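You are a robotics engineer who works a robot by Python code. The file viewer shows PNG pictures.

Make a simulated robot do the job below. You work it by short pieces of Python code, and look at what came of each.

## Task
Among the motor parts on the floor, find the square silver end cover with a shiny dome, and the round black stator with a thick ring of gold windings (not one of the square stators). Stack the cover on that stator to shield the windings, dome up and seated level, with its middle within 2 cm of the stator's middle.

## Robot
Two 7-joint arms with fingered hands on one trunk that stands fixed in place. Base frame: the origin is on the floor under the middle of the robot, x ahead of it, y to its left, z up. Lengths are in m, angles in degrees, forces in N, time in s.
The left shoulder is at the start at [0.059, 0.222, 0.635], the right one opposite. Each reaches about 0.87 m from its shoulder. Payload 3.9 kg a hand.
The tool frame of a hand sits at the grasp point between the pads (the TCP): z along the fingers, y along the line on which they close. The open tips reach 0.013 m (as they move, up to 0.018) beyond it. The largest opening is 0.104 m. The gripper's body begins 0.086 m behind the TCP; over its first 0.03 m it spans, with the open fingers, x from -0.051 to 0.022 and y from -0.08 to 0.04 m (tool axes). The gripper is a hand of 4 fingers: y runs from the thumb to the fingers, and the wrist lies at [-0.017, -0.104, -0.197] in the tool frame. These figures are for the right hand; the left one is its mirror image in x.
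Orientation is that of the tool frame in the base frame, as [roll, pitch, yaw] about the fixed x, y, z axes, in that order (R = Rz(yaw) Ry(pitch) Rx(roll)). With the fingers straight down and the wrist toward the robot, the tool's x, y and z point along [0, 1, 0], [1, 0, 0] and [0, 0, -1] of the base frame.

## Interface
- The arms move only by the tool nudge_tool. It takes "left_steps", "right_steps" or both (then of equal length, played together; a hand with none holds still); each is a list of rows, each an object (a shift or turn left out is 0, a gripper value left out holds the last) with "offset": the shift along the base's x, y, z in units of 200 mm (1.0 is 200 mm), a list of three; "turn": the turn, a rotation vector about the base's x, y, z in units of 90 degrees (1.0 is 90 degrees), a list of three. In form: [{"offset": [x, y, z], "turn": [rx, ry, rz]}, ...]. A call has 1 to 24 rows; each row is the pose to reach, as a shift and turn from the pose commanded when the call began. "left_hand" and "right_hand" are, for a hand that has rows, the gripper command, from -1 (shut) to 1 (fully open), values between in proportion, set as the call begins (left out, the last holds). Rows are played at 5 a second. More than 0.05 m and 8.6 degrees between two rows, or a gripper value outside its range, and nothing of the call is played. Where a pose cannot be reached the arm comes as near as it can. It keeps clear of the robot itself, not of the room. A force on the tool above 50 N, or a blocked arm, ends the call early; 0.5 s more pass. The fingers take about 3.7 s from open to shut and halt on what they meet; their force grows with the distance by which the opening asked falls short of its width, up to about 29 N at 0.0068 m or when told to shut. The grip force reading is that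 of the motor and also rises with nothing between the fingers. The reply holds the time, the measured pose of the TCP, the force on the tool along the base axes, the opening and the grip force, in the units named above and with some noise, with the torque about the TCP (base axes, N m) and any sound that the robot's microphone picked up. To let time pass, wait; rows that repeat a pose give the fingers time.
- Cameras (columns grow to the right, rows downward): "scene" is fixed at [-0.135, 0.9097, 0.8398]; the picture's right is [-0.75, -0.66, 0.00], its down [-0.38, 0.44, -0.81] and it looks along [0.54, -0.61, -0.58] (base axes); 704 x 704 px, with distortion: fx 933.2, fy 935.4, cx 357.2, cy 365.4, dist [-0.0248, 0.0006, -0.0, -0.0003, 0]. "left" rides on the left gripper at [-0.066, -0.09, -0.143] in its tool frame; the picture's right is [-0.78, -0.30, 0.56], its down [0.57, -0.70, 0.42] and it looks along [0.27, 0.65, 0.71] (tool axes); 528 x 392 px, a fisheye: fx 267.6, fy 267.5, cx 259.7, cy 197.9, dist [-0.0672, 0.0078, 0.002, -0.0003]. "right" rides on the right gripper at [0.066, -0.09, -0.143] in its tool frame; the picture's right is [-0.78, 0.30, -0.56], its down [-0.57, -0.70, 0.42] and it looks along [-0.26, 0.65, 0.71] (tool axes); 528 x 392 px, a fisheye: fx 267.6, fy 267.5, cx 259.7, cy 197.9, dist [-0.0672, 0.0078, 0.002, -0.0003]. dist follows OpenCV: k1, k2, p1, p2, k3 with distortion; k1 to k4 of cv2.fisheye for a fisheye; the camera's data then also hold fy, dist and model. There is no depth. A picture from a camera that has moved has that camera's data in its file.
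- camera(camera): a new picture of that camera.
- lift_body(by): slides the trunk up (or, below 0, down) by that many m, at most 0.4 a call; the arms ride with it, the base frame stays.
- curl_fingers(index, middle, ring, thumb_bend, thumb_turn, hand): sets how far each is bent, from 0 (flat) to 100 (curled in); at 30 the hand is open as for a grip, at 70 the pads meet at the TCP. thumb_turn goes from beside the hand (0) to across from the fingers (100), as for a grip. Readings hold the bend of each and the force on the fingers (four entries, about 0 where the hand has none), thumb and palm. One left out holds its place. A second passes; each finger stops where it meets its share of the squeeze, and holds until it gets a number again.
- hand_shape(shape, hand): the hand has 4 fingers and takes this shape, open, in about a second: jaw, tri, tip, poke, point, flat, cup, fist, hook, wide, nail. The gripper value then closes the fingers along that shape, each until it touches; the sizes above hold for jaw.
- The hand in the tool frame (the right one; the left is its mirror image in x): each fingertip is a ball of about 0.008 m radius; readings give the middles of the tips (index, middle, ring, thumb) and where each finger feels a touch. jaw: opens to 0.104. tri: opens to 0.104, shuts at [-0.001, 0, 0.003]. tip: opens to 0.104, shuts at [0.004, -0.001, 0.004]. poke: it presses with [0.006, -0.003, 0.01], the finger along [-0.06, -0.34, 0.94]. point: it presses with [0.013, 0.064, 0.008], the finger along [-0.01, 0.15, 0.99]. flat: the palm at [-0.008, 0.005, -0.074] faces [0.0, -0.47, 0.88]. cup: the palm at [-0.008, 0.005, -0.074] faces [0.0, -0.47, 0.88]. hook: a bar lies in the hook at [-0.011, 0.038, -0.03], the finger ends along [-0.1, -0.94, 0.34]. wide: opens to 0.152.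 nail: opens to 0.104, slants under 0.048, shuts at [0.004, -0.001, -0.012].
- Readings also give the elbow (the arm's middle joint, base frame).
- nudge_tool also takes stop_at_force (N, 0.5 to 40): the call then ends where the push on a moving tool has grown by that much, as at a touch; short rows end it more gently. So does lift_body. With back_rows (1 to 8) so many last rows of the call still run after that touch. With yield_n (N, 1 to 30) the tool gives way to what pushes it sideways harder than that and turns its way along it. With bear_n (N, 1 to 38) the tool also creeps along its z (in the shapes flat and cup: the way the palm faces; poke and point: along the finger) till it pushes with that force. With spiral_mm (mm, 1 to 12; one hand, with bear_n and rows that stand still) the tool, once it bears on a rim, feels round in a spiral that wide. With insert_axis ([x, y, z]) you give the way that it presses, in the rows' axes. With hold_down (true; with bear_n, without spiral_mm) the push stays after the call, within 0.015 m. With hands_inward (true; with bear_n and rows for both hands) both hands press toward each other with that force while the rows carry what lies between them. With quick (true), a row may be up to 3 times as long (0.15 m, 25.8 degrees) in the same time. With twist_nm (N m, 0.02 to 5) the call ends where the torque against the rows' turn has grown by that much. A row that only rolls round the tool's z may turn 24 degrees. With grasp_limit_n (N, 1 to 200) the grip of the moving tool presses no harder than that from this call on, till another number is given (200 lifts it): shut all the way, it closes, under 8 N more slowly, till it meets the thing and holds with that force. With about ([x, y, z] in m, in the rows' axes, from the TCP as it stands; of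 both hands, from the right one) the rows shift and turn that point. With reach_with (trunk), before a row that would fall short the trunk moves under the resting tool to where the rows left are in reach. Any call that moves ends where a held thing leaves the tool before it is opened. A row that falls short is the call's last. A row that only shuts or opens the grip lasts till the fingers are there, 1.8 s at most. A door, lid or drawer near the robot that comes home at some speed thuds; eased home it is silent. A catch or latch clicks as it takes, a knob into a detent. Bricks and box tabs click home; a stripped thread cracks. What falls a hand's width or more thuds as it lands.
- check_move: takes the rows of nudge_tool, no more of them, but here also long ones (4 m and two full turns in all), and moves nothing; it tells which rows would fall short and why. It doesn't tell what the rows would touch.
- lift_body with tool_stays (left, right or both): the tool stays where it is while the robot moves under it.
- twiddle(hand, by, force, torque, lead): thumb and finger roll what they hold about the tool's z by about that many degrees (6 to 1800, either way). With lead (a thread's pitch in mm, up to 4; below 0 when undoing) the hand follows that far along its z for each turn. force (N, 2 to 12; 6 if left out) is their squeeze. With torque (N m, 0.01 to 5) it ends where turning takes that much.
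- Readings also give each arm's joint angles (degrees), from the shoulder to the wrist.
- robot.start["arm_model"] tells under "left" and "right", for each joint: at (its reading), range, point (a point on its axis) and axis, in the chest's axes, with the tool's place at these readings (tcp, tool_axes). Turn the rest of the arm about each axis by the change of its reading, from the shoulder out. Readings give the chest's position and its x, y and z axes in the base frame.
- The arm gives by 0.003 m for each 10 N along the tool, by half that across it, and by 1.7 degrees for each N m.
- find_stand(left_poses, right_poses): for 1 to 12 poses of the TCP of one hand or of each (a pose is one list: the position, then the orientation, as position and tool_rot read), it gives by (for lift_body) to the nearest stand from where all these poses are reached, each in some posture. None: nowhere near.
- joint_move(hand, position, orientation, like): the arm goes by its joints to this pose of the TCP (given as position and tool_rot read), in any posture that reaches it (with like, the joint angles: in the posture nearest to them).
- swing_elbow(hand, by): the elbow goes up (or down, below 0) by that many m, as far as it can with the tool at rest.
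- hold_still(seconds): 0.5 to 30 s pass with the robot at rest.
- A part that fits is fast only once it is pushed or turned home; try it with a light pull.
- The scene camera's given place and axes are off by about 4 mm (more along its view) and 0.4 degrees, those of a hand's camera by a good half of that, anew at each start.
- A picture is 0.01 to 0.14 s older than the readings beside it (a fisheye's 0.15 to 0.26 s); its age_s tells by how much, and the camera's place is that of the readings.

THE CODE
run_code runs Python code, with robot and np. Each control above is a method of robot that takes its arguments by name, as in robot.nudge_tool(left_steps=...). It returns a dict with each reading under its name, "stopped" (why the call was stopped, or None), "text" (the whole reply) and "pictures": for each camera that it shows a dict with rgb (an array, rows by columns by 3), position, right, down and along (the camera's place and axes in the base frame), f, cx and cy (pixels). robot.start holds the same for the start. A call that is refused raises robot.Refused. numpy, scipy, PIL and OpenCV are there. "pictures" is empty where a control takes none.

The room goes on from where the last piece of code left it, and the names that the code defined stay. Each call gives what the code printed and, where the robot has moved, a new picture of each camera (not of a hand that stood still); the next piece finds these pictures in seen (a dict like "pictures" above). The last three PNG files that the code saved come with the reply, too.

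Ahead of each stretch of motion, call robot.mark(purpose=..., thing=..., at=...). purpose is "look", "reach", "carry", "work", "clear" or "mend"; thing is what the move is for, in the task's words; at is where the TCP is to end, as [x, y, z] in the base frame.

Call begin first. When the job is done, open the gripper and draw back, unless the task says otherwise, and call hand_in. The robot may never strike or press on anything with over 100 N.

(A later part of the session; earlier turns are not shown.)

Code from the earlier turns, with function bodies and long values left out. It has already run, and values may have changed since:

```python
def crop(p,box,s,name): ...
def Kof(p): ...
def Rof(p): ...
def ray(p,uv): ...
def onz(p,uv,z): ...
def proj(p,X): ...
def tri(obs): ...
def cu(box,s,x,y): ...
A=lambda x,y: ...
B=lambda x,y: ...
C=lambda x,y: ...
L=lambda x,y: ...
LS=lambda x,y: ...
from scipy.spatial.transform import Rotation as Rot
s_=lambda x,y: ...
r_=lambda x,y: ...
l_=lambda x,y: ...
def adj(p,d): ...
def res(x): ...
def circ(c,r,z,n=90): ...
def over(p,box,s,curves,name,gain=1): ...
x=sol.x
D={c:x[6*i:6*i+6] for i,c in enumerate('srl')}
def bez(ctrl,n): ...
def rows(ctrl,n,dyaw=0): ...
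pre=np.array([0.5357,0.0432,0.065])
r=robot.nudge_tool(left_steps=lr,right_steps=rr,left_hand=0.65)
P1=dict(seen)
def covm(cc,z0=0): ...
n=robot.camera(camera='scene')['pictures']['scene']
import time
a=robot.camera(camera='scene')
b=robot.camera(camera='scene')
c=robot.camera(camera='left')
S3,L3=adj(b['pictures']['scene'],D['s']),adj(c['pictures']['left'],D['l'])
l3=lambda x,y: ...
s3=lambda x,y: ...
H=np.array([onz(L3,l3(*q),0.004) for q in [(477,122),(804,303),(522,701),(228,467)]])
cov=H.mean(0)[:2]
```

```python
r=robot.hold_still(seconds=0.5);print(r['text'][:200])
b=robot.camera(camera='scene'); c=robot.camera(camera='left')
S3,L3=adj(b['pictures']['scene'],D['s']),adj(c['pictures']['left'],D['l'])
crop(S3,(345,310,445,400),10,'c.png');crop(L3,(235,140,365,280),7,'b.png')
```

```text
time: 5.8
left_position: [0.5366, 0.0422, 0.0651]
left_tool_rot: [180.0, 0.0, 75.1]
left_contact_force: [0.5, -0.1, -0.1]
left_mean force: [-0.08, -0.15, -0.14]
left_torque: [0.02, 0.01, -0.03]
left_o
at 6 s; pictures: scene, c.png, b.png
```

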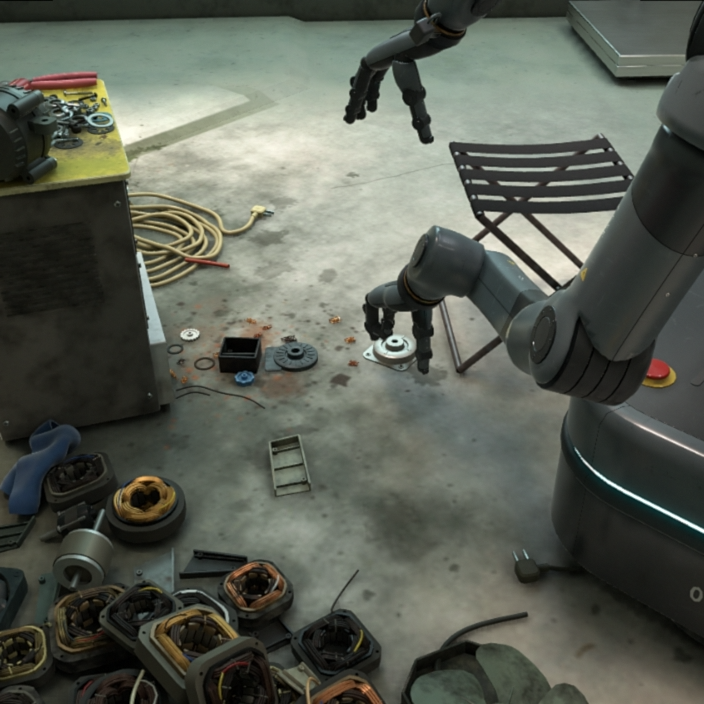

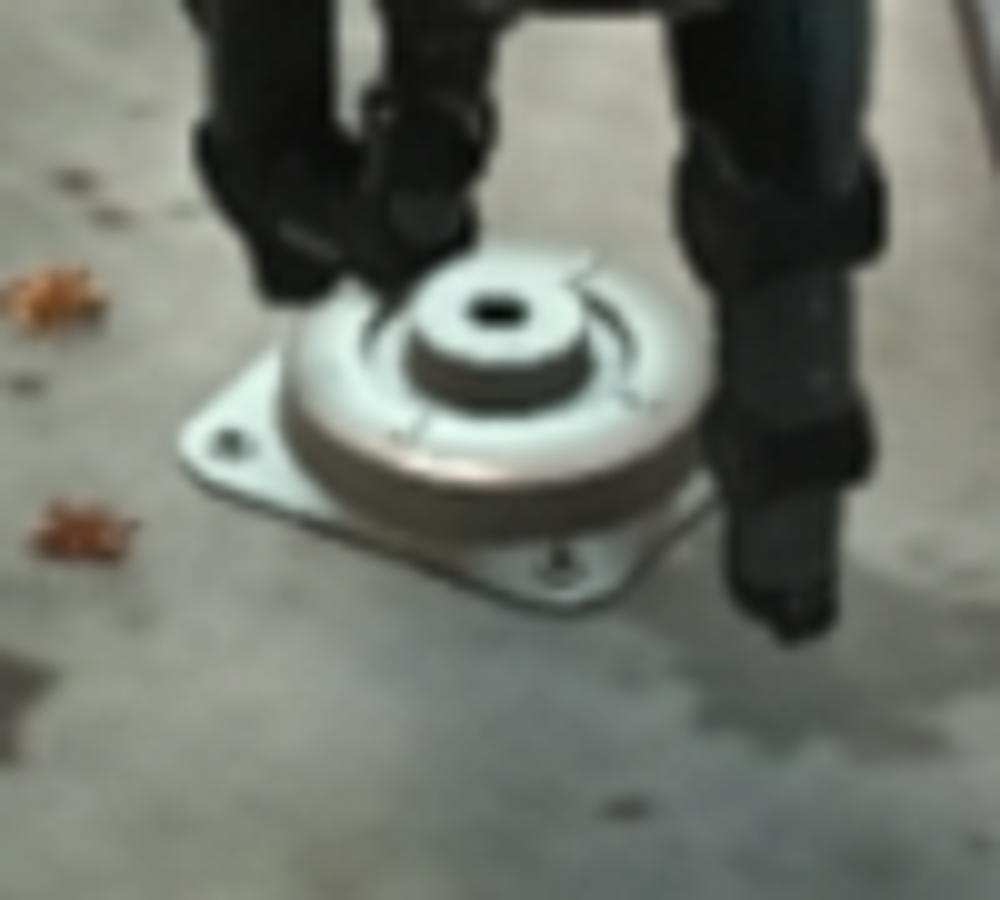

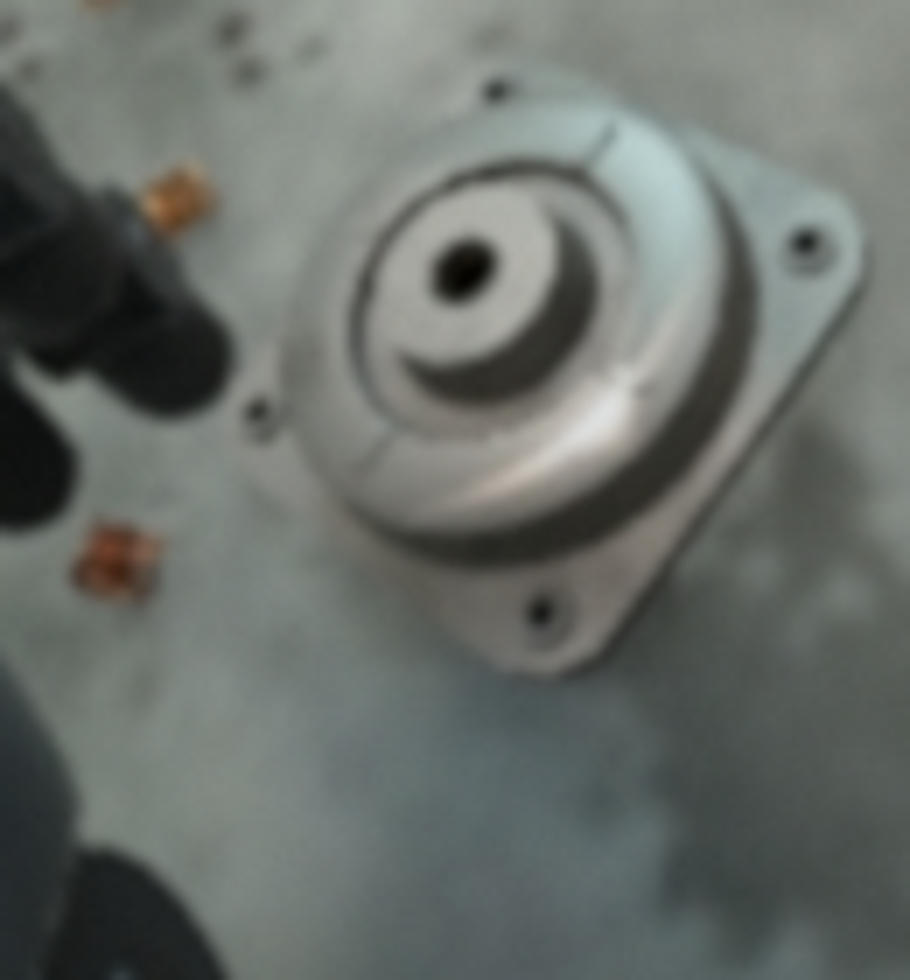

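```python
l3=lambda x,y:cu((235,140),7,x,y)
H=np.array([onz(L3,l3(*q),0.004) for q in [(496,92),(805,243),(541,610),(258,413)]]);print(H,H.mean(0))
print('top',onz(L3,l3(464,270),0.0222),onz(S3,s3(497,312),0.0222),tri([(L3,l3(464,270)),(S3,s3(497,312))]))
for i in range(4):
    d=H[(i+1)%4]-H[i];print(np.degrees(np.arctan2(d[1],d[0])),np.linalg.norm(d))
cov=H.mean(0)[:2]
over(L3,(235,140,365,280),7,covm(cov),'b.png');over(S3,(345,310,445,400),10,covm(cov),'a.png')
stool=[([.483,-.039,.005],[.66,-.218,.005]),([.483,-.039,.005],[.2963,-.2067,.26]),([.48,-.045,.26],[.2963,-.2067,.005]),([.48,-.04,.26],[.645,-.211,.26]),([.48,-.04,.26],[.2963,-.2067,.26])]
def dseg(p,a,b):
    a=np.array(a);b=np.array(b);t=np.clip((p-a)@(b-a)/((b-a)@(b-a)),0,1);return np.linalg.norm(p-a-t*(b-a))
def Rt(yaw): return Rot.from_euler('xyz',[180,0,yaw],degrees=True).as_matrix()
g=np.r_[cov,0.014]
for dy in (7,0,-10,-20,-35,-50):
    R=Rt(75+dy); cam=g+R@[-.066,-.09,-.143]; w=g+R@[.017,-.104,-.197]
    print(dy,cam,min(dseg(cam,*s) for s in stool),w,min(dseg(w,*s) for s in stool),min(dseg(w+[0,0,.05],*s) for s in stool))
    print(robot.check_move(left_steps=[{'offset':list((g-pre)/.2),'turn':[0,0,dy/90]}])['text'])
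crop(S3,(350,180,560,400),5,'c.png')
```

```text
[[ 0.627  -0.0381  0.004 ]
 [ 0.5672 -0.0461  0.004 ]
 [ 0.5595  0.0132  0.004 ]
 [ 0.6187  0.022   0.004 ]] [ 0.5931 -0.0123  0.004 ]
top [ 0.5924 -0.0123  0.0222] [ 0.5912 -0.0126  0.0222] (array([ 0.5914, -0.0123,  0.0228]), [np.float64(0.00046716679969377244), np.float64(0.00046716679969369525)])
-172.38139626860226 0.06040060858727027
97.35876272131314 0.05973487232783062
8.467051835771075 0.059800665968574654
-82.06420388753752 0.06062069562431407
7 [ 0.4948 -0.0651  0.157 ] 0.07405293254337951 [0.4925 0.019  0.211 ] 0.0777409552891222 0.060362704787520066
every row is in reach
left fingertips at the last pose, as now bent (base frame): [[0.641, -0.03, 0.009], [0.644, -0.008, 0.009], [0.59, 0.019, 0.067], [0.543, -0.005, 0.01]]
0 [ 0.4891 -0.0527  0.157 ] 0.0735181202415962 [0.4971 0.0311 0.211 ] 0.08799915398568119 0.0731016491072235
every row is in reach
left fingertips at the last pose, as now bent (base frame): [[0.639, -0.036, 0.009], [0.644, -0.014, 0.009], [0.594, 0.019, 0.067], [0.544, 0.001, 0.01]]
-10 [ 0.4836 -0.034   0.157 ] 0.07873467111592526 [0.506  0.0471 0.211 ] 0.10327266713558762 0.09091338612821481
every row is in reach
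left fingertips at the last pose, as now bent (base frame): [[0.634, -0.043, 0.009], [0.643, -0.023, 0.009], [0.599, 0.018, 0.067], [0.547, 0.01, 0.01]]
-20 [ 0.4815 -0.0147  0.157 ] 0.08927640287169629 [0.5177 0.0613 0.211 ] 0.11868044232069909 0.10809739769965225
every row is in reach
left fingertips at the last pose, as now bent (base frame): [[0.628, -0.05, 0.009], [0.64, -0.032, 0.009], [0.605, 0.017, 0.067], [0.551, 0.017, 0.01]]
-35 [0.4847 0.0143 0.157 ] 0.11017908014848092 [0.5393 0.0783 0.211 ] 0.14113327208836385 0.1323578501274788
every row is in reach
left fingertips at the last pose, as now bent (base frame): [[0.617, -0.057, 0.009], [0.634, -0.043, 0.009], [0.612, 0.013, 0.067], [0.56, 0.027, 0.01]]
-50 [0.4953 0.0414 0.157 ] 0.13217475749699212 [0.5646 0.0892 0.211 ] 0.16198586836756673 0.1544001993223929
left hand would fall short: row 1 (row 1: the arm is stretched; short by 0.008 m and 4.0 degrees; the last pose is in reach with the trunk moved by -0.05 m; with reach_with the robot looks for a place from which the rows are in reach)
left fingertips at the last pose, as now bent (base frame): [[0.604, -0.062, 0.009], [0.624, -0.053, 0.009], [0.617, 0.007, 0.067], [0.572, 0.034, 0.01]]
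at 6 s; pictures: scene, b.png, a.png, c.png
```

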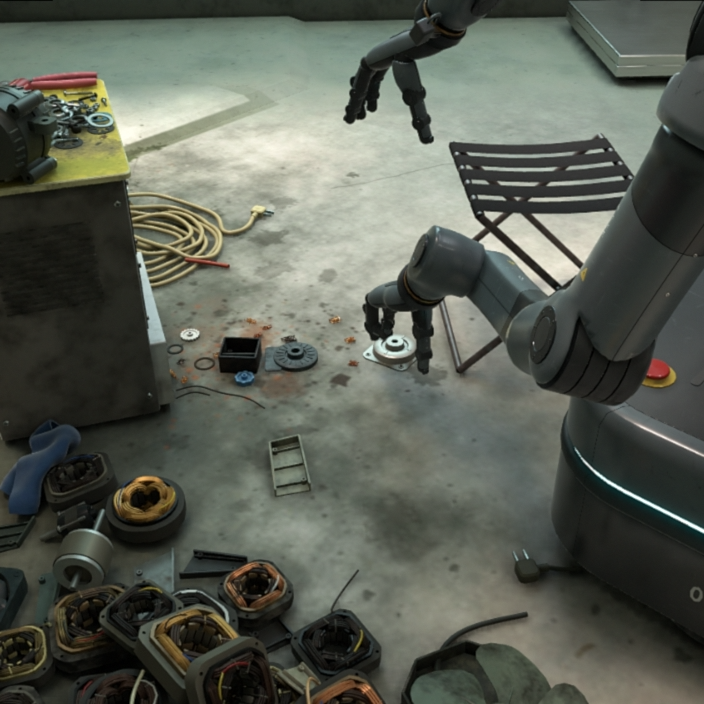

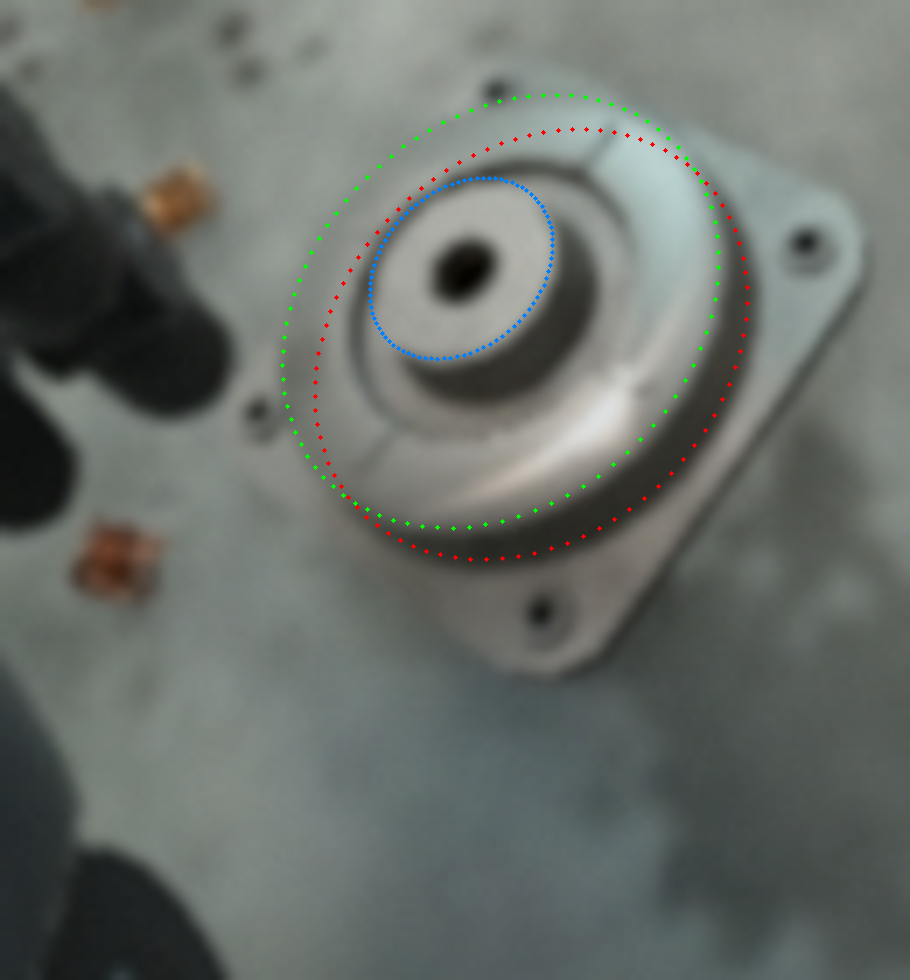

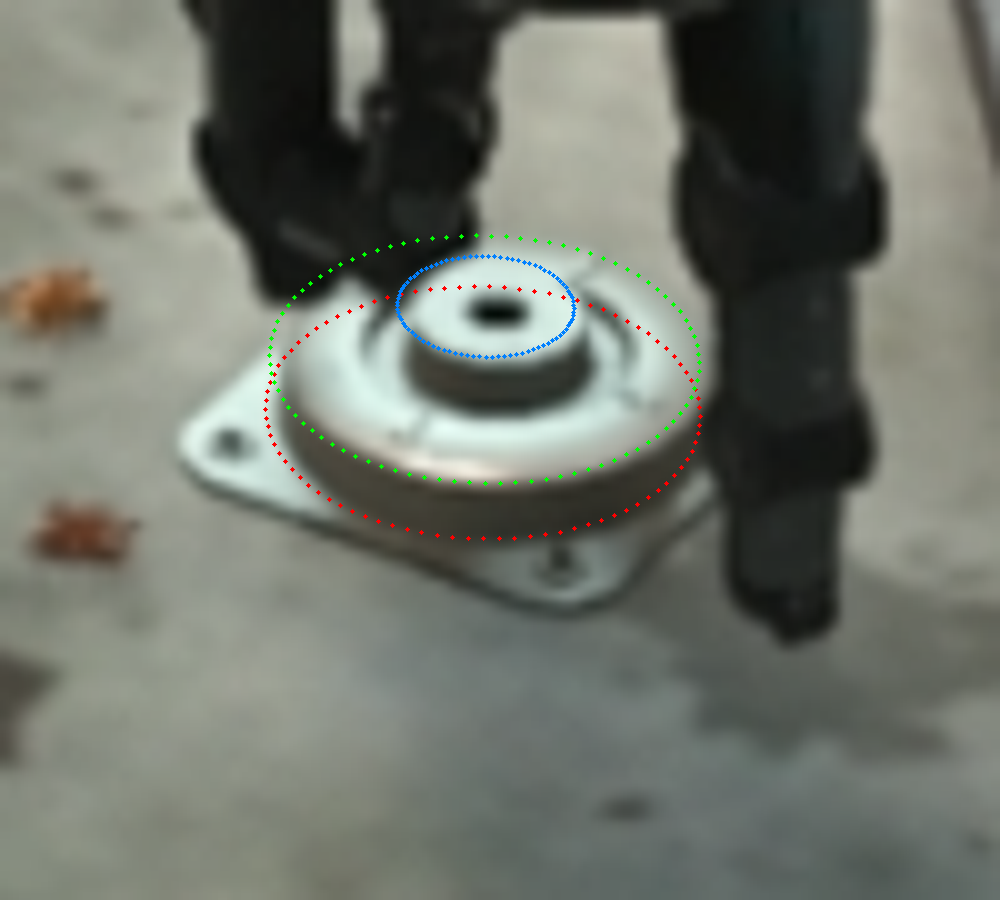

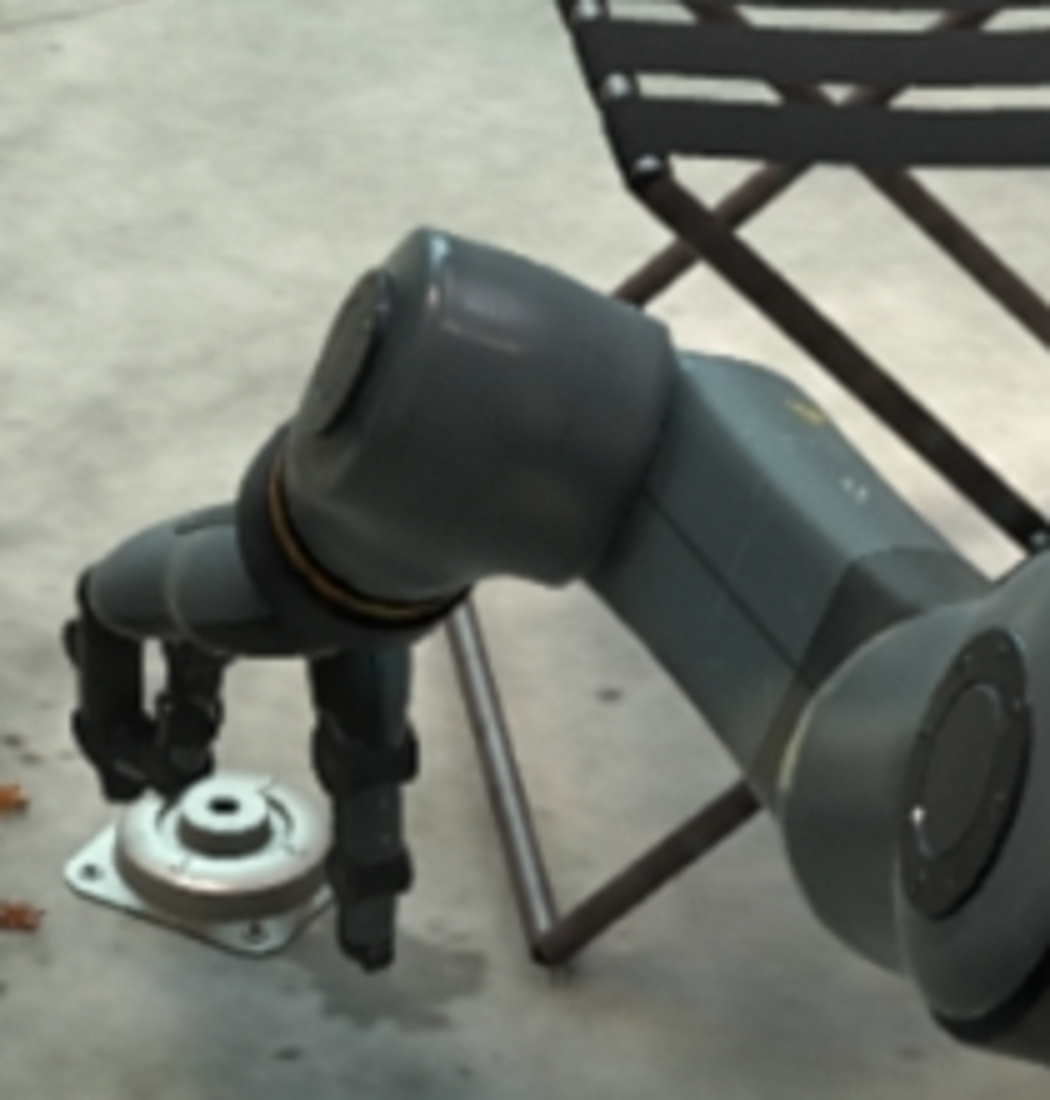

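```python
cov=np.array([0.5922,-0.0124])
M=robot.start['arm_model']['left'];chest=np.array(r['chest position'])
def fk(q,dz=0):
    R=np.eye(3);t=np.zeros(3);Ts=[]
    for i in range(7):
        a=np.array(M['axis'][i]);a=a/np.linalg.norm(a);p=np.array(M['point'][i])
        Ri=Rot.from_rotvec(a*np.radians(q[i]-M['at'][i])).as_matrix()
        t=t+R@(p-Ri@p);R=R@Ri;Ts.append((R,t+chest+[0,0,dz]))
    return Ts[-1][0]@M['tcp']+Ts[-1][1],Ts[-1][0]@np.array(M['tool_axes']).T,Ts
q0=np.array(r['left_joint angles']);print(fk(q0)[0],r['left_position'])
def ik(q,p,R,dz=0):
    q=q.copy()
    def e(q):
        a,b,_=fk(q,dz);return np.r_[p-a,0.2*Rot.from_matrix(R@b.T).as_rotvec()]
    for it in range(30):
        E=e(q);J=np.array([(e(q+np.eye(7)[i]*.01)-E)/.01 for i in range(7)]).T
        d=-np.linalg.pinv(J)@E;q+=d*min(1,5/np.abs(d).max())
        if np.linalg.norm(E)<1e-5:break
    return q,np.linalg.norm(e(q))
def fore(q,dz=0):
    R,t=fk(q,dz)[2][4]
    a=np.array([0.0532,0.4237,-0.1937]);b=np.array([0.2818,0.4225,-0.1535])
    return np.array([R@(a+(b-a)*s)+t for s in np.linspace(0,1,20)])
print('now',min(dseg(p,*s) for p in fore(q0) for s in stool))
over(S3,(350,180,560,400),5,[fore(q0)]+[np.linspace(*s,30) for s in stool],'c.png')
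R3=adj(robot.camera(camera='right')['pictures']['right'],D['r'])
over(R3,(0,250,400,392),3,[fore(q0)]+[np.linspace(*s,30) for s in stool],'a.png')
for dy,dz in ((-22,0),(-35,0),(-40,0),(-50,-.05),(-50,-.08),(-67,-.08)):
    q=q0.copy();cl=[]
    g=np.r_[cov,0.014]
    pts,u=bez([pre,[0.58,0.03,0.05],np.r_[cov,0.055],g],10)
    for p,k in zip(pts,u):
        q,e=ik(q,p,Rt(75+dy*min(1,k/0.7)),dz);cl.append(min(dseg(pp,*s) for pp in fore(q,dz) for s in stool))
    print(dy,dz,np.round(q),round(e,4),np.round(cl,3))
```

```text
[0.5356 0.0425 0.0654] [0.5366, 0.0422, 0.0651]
now 0.12431267463736927
-22 0 [ 37.   2. -59.  36.  32. -21.  11.] 0.0 [0.122 0.118 0.111 0.102 0.093 0.085 0.079 0.079 0.081 0.083]
-35 0 [ 44.   3. -67.  32.  69. -21. -25.] 0.0 [0.123 0.119 0.114 0.107 0.098 0.09  0.083 0.08  0.08  0.08 ]
-40 0 [ 48.   1. -68.  24.  89. -23. -45.] 0.0039 [0.123 0.12  0.115 0.108 0.1   0.093 0.087 0.084 0.086 0.086]
-50 -0.05 [ 43.  12. -60.  48.  72. -35. -39.] 0.0 [0.121 0.119 0.115 0.11  0.105 0.103 0.101 0.099 0.099 0.101]
-50 -0.08 [ 41.  16. -57.  58.  64. -40. -32.] 0.0 [0.12  0.118 0.114 0.11  0.106 0.104 0.101 0.099 0.1   0.101]
-67 -0.08 [ 48.  11. -55.  44.  83. -49. -63.] 0.0 [0.121 0.12  0.118 0.116 0.115 0.123 0.127 0.125 0.125 0.125]
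at 6 s; pictures: c.png, a.png
```

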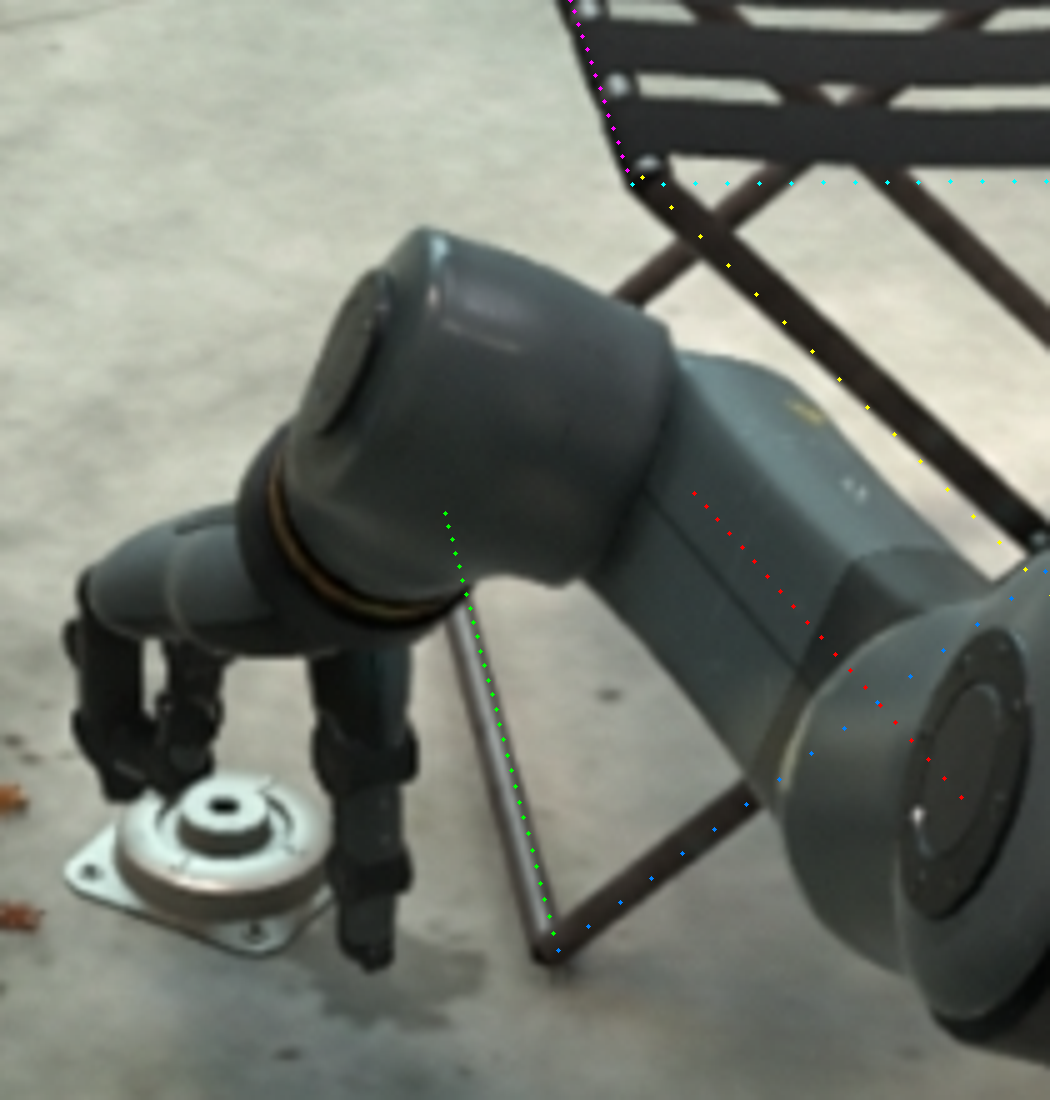

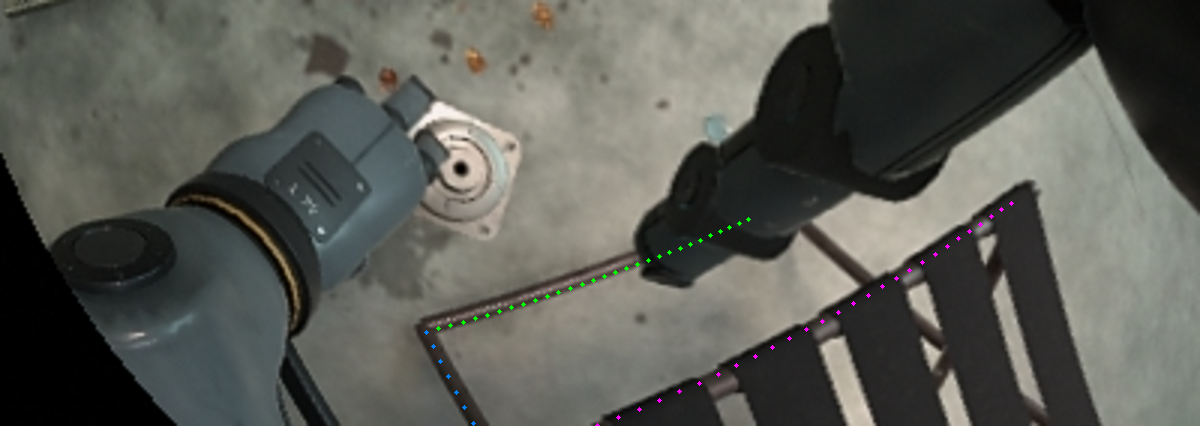

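```python
def rows2(ctrl,n,dyaw=0,t0=0,t1=1):
    pts,u=bez(ctrl,n);k=np.clip((u-t0)/(t1-t0),0,1)
    return [{'offset':[float(a) for a in (p-np.array(ctrl[0]))/.2],'turn':[0,0,float(dyaw*kk/90)]} for p,kk in zip(pts,k)],pts,k
cur=np.array([0.5365,0.0423,0.0649])
g=np.r_[cov,0.0152]-Rt(53)@[0,0.0005,0]
rw,pts,k=rows2([cur,[0.575,0.02,0.060],np.r_[g[:2],0.058],np.r_[g[:2],0.05],g],12,-22,0,0.7)
tips=np.array(r['left_fingertips'])[[0,1,3]]
ok=True
for p,kk in zip(pts,k):
    T=p+tips@Rt(75-22*kk).T;rad=np.linalg.norm(T[:,:2]-cov,axis=1)
    d1=np.hypot(np.maximum(rad-.0345,0),np.maximum(T[:,2]-.018,0))-.008;d2=np.hypot(np.maximum(rad-.015,0),np.maximum(T[:,2]-.023,0))-.008
    ok&=min(d1.min(),d2.min())>0.005;print(p,round(min(d1.min(),d2.min()),4))
t=robot.check_move(left_steps=rw)['text'];print(t)
if ok and t.startswith('every'):
    robot.mark(purpose="reach",thing="square silver end cover",at=[float(a) for a in g])
    r=robot.nudge_tool(left_steps=rw);print(r['text'])
```

```text
[0.5397 0.0404 0.0645] 0.0327
[0.545  0.037  0.0638] 0.0304
[0.5521 0.0318 0.0629] 0.0285
[0.5604 0.025  0.0617] 0.0273
[0.5693 0.0166 0.0601] 0.0258
[0.5778 0.0072 0.0576] 0.0259
[ 0.5854 -0.0023  0.0532] 0.0242
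[ 0.5901 -0.0093  0.0446] 0.0187
[ 0.5915 -0.0116  0.0341] 0.0122
[ 0.5918 -0.012   0.0253] 0.0086
[ 0.5918 -0.0121  0.0189] 0.0082
[ 0.5918 -0.0121  0.0152] 0.0082
every row is in reach
left fingertips at the last pose, as now bent (base frame): [[0.624, -0.05, 0.01], [0.638, -0.032, 0.01], [0.603, 0.017, 0.068], [0.55, 0.02, 0.011]]
time: 8.4
left_position: [0.5928, -0.0122, 0.0149]
left_tool_rot: [180.0, 0.0, 53.0]
left_contact_force: [-0.3, 0.1, -0.4]
left_torque: [-0.02, 0.02, -0.03]
left_opening: 0.0865
left_finger_force: 0.0
left_shape: tri
left_bend: [37.0, 37.0, 95.0, 37.0, 98.0]
left_finger forces: [0.0, 0.0, 0.0, 0.0, 0.1, 0.1]
left_fingertips: [[-0.0108, 0.0505, 0.0034], [0.011, 0.05, 0.0035], [0.0304, -0.0073, -0.0541], [0.0, -0.051, 0.0028]]
left_joint angles: [35.7, 2.7, -58.1, 37.0, 30.2, -21.3, 10.9]
left_elbow: [0.253, 0.1925, 0.405]
right_position: [0.6041, -0.004, 0.365]
right_tool_rot: [179.9, 0.0, 90.0]
right_contact_force: [-0.2, 0.6, -0.4]
right_torque: [0.02, 0.01, -0.04]
right_opening: 0.1038
right_finger_force: 0.0
right_shape: jaw
right_bend: [30.0, 30.0, 30.0, 30.0, 98.0]
right_finger forces: [0.0, 0.0, 0.1, 0.0, 0.0, 0.1]
right_fingertips: [[0.0125, 0.0583, 0.0025], [-0.0115, 0.0603, 0.0042], [-0.0345, 0.0605, -0.0002], [-0.0003, -0.0602, 0.0012]]
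right_joint angles: [98.5, 41.6, -100.5, 87.7, -112.9, 55.0, -100.6]
right_elbow: [0.3636, -0.2938, 0.7179]
left joints allow a turn about the tool's z of: [0.0, -30.0]
trunk travel left (down, up): [-0.085, 0.855]
chest position: [-0.0006, -0.0006, 0.6323]
chest axes: [[1.0, 0.0, -0.0002], [0.0, 1.0, 0.0001], [0.0002, -0.0001, 1.0]]
at 8 s; pictures: scene, left
```

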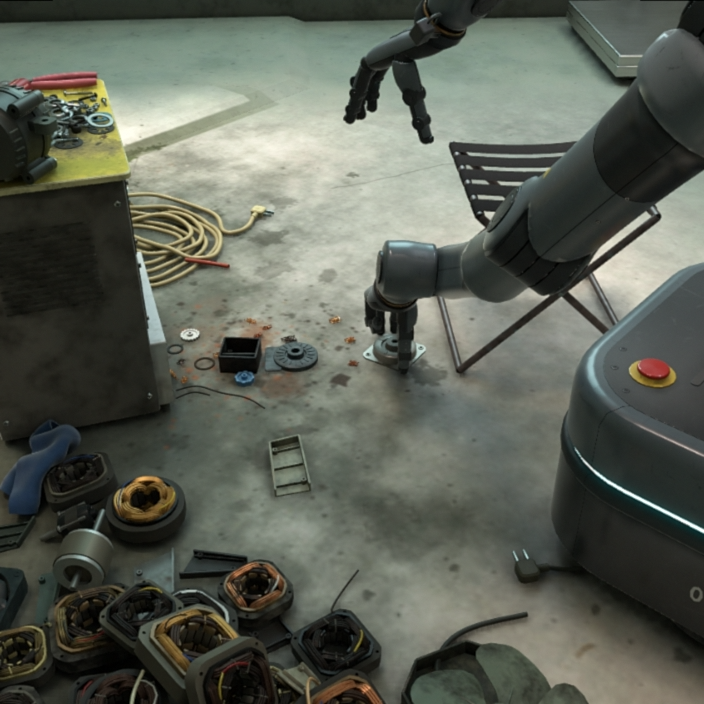

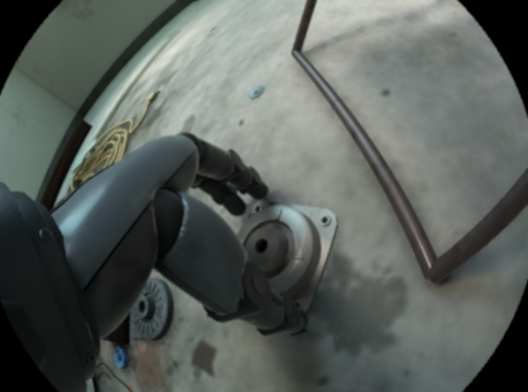

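```python
L4=adj(seen['left'],D['l']);print(onz(L4,(261.5,245),0.0222))
def show(r):
    print('\n'.join(l for l in r['text'].split('\n') if not l.startswith(('right','chest','trunk'))),r['stopped'])
robot.mark(purpose="reach",thing="square silver end cover",at=[float(a) for a in g])
r=robot.nudge_tool(left_steps=[{}],left_hand=-1,grasp_limit_n=12);show(r)
crop(robot.camera(camera='left')['pictures']['left'],(200,160,360,350),5,'a.png')
```

```text
[ 0.5895 -0.0124  0.0222]
time: 10.1
left_position: [0.593, -0.012, 0.0152]
left_tool_rot: [-180.0, -0.1, 53.2]
left_contact_force: [-0.3, 0.4, -0.2]
left_mean force: [-0.06, -0.09, 0.66]
left_torque: [-0.03, 0.05, 0.01]
left_opening: 0.0711
left_finger_force: 12.3
left_shape: tri
left_bend: [44.0, 43.0, 99.0, 42.0, 99.0]
left_finger forces: [5.0, 5.9, 0.0, 0.1, 9.7, 0.0]
left_fingertips: [[-0.0107, 0.0414, 0.0043], [0.0106, 0.0428, 0.0042], [0.0291, -0.0064, -0.06], [0.0002, -0.0453, 0.0025]]
left_touch: [[-0.0057, 0.045, 0.0116], [0.0077, 0.0434, 0.0114], -, [0.0015, -0.0498, 0.0123]]
left_joint angles: [35.6, 2.8, -58.0, 37.2, 30.0, -21.4, 11.1]
left_elbow: [0.253, 0.1925, 0.405]
left joints allow a turn about the tool's z of: [0.0, -30.0] None
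at 10 s; pictures: scene, left, a.png
```

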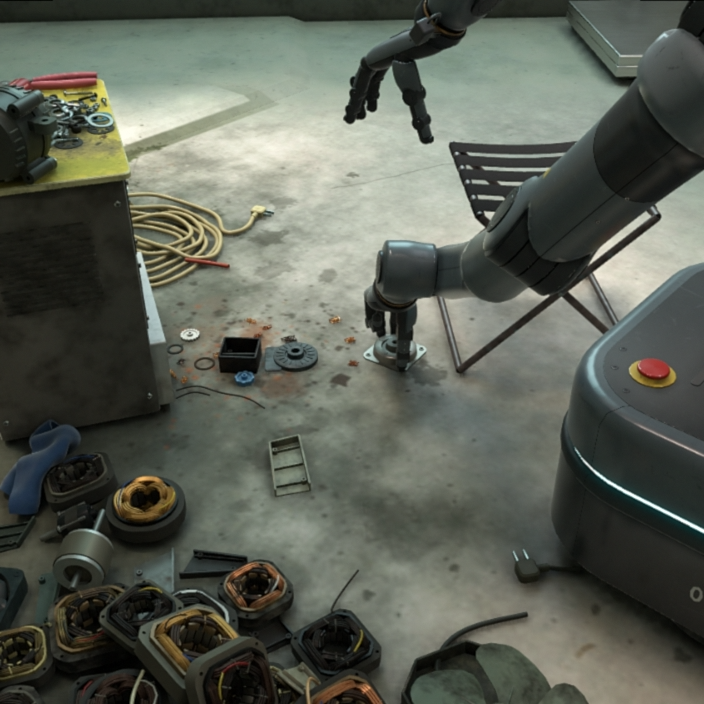

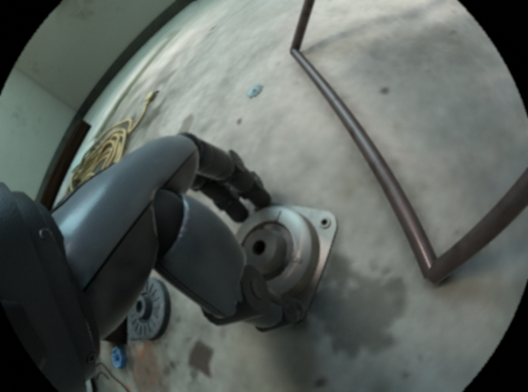

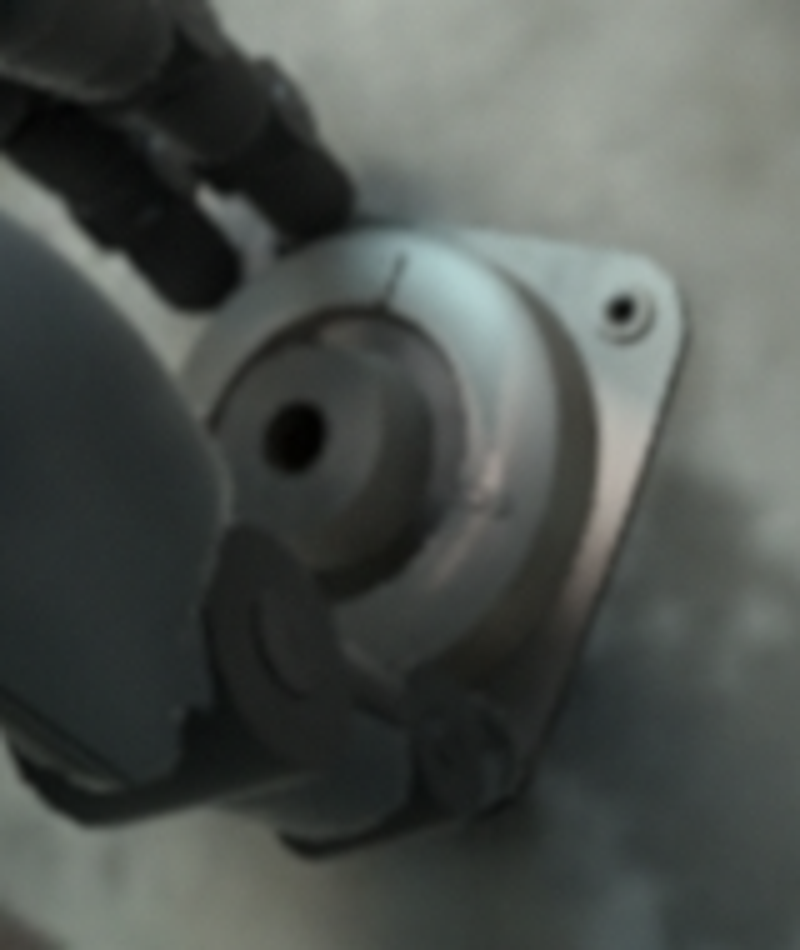

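```python
L4=adj(robot.camera(camera='left')['pictures']['left'],D['l'])
def pose(r): return np.array(r['left_position']),Rot.from_euler('xyz',r['left_tool_rot'],degrees=True).as_matrix()
p,R=pose(r);l4=lambda x,y:cu((200,160),5,x,y)
for z in (0.022,0.023,0.024): 
    c=onz(L4,l4(296,437),z);print(c,R.T@(c-p))
h=onz(L4,l4(621,309),0.004);print(h,R.T@(h-p))
c=onz(L4,l4(296,437),0.0225)
def sq(c,a,yaw,z,rc=0.009):
    o=[]
    for i in range(4):
        ce=(a-rc)*np.sqrt(2)*np.array([np.cos(np.radians(yaw+45+90*i)),np.sin(np.radians(yaw+45+90*i))])
        for t in np.linspace(0,90,8): o.append(ce+rc*np.array([np.cos(np.radians(yaw+90*i+t)),np.sin(np.radians(yaw+90*i+t))]))
    o=np.array(o+[o[0]]);o=np.vstack([np.linspace(o[i],o[i+1],2+int(np.linalg.norm(o[i+1]-o[i])/.003)) for i in range(len(o)-1)])
    return np.c_[o+c[:2],np.full(len(o),z)]
T=p+np.array(r['left_fingertips'])[[0,1,3]]@R.T
Tc=p+np.array([[-0.0057,0.045,0.0116],[0.0077,0.0434,0.0114],[0.0015,-0.0498,0.0123]])@R.T
print(T-c*[1,1,0],Tc-c*[1,1,0],np.linalg.norm((T-c)[:,:2],axis=1),np.linalg.norm((Tc-c)[:,:2],axis=1))
over(L4,(210,170,350,345),7,[Tc,T,sq(c,0.038,8,0.0025),circ(c,0.0345,0.0025)],'a.png',1.8)
S4=adj(robot.camera(camera='scene')['pictures']['scene'],D['s'])
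over(S4,(355,315,435,385),12,[Tc,T],'b.png',1.6)
```

```text
[ 0.5915 -0.0103  0.022 ] [ 0.0005 -0.0022 -0.0068]
[ 0.5907 -0.0103  0.023 ] [-0.     -0.0028 -0.0078]
[ 0.5899 -0.0103  0.024 ] [-0.0005 -0.0035 -0.0088]
[ 0.5657 -0.044   0.004 ] [-0.042  -0.0027  0.0111]
[[ 0.0286 -0.035   0.0109]
 [ 0.0425 -0.0188  0.011 ]
 [-0.0343  0.0256  0.0127]] [[ 0.0345 -0.0332  0.0036]
 [ 0.0413 -0.0215  0.0038]
 [-0.0371  0.0294  0.0029]] [0.0452 0.0465 0.0428] [0.0479 0.0465 0.0473]
at 10 s; pictures: a.png, b.png
```

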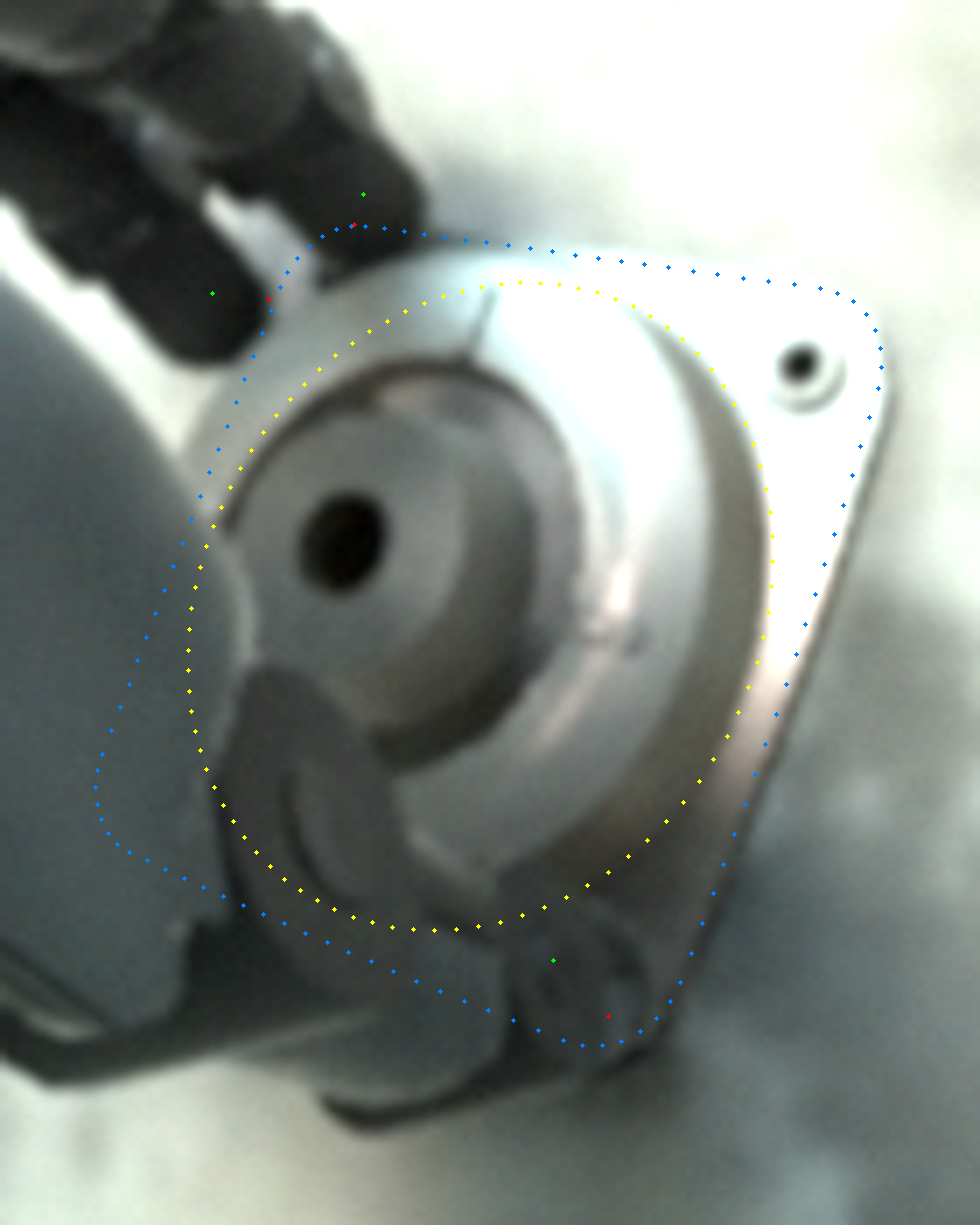

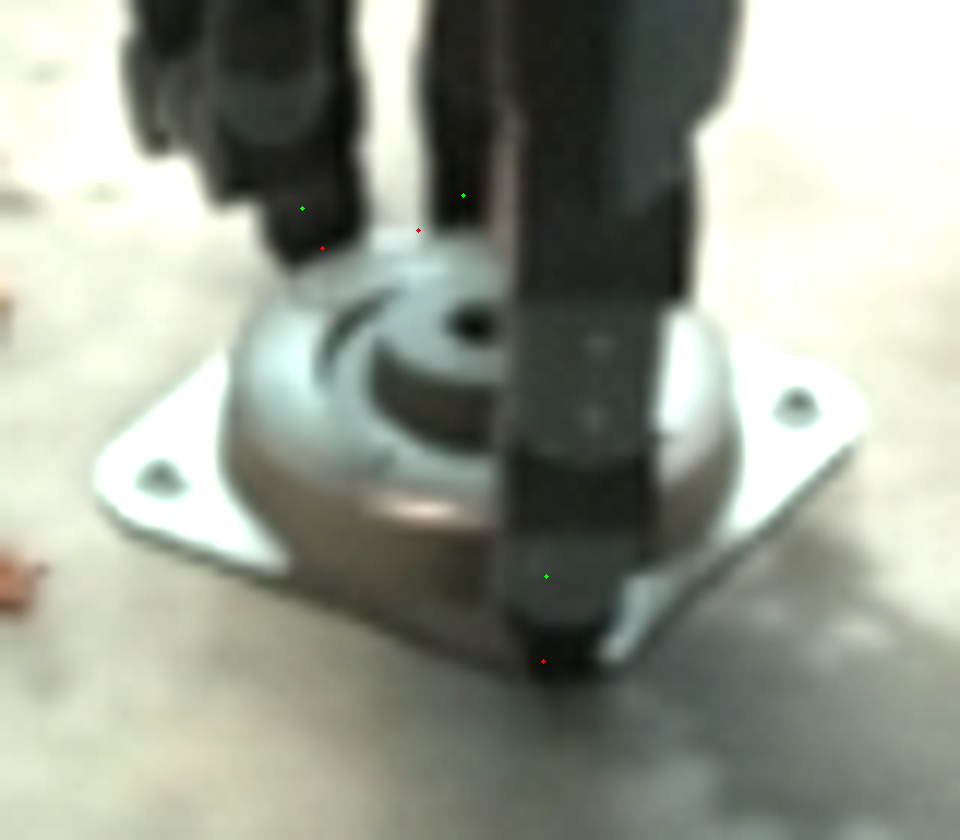

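```python
robot.mark(purpose="mend",thing="square silver end cover",at=[0.5915,-0.0108,0.0165])
ax=np.array([-0.602,-0.799,0])
r=robot.nudge_tool(left_steps=[{'offset':[-0.0015/.2,0.0012/.2,0.0014/.2],'turn':list(ax*1.1/90)}],left_hand=0.47);show(r)
r=robot.nudge_tool(left_steps=[{}],left_hand=-1,grasp_limit_n=12);show(r)
crop(robot.camera(camera='left')['pictures']['left'],(200,160,360,350),5,'a.png')
```

```text
time: 10.8
left_position: [0.5901, -0.0099, 0.0165]
left_tool_rot: [178.9, 0.2, 53.1]
left_contact_force: [0.2, -0.1, -0.6]
left_torque: [-0.01, -0.01, -0.02]
left_opening: 0.0756
left_finger_force: 0.1
left_shape: tri
left_bend: [41.0, 41.0, 96.0, 41.0, 99.0]
left_finger forces: [0.1, 0.1, 0.1, 0.1, 0.1, 0.1]
left_fingertips: [[-0.0111, 0.0448, 0.0042], [0.0107, 0.0458, 0.0045], [0.0303, -0.0067, -0.0545], [0.0007, -0.0463, 0.0022]]
left_joint angles: [34.3, 4.1, -57.4, 39.7, 28.4, -21.2, 11.8]
left_elbow: [0.2519, 0.2022, 0.4009]
left joints allow a turn about the tool's z of: [0.0, -30.0] None
time: 12.3
left_position: [0.5896, -0.01, 0.0164]
left_tool_rot: [178.9, 0.2, 53.1]
left_contact_force: [0.4, -0.5, 0.5]
left_mean force: [-0.23, 0.24, 0.07]
left_torque: [-0.01, 0.0, -0.01]
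left_opening: 0.0587
left_finger_force: 12.4
left_shape: tri
left_bend: [48.0, 48.0, 99.0, 47.0, 100.0]
left_finger forces: [5.8, 5.1, 0.0, 0.0, 10.8, 0.1]
left_fingertips: [[-0.0094, 0.0362, 0.0049], [0.0112, 0.0354, 0.0036], [0.0295, -0.0074, -0.0591], [-0.0001, -0.039, 0.0023]]
left_touch: [[-0.0085, 0.0306, 0.0052], [0.0095, 0.0311, 0.0032], -, [0.0, -0.032, 0.0049]]
left_joint angles: [34.3, 4.1, -57.4, 39.8, 28.5, -21.3, 11.8]
left_elbow: [0.2519, 0.2022, 0.4009]
left joints allow a turn about the tool's z of: [0.0, -30.0] None
at 12 s; pictures: scene, left, a.png
```

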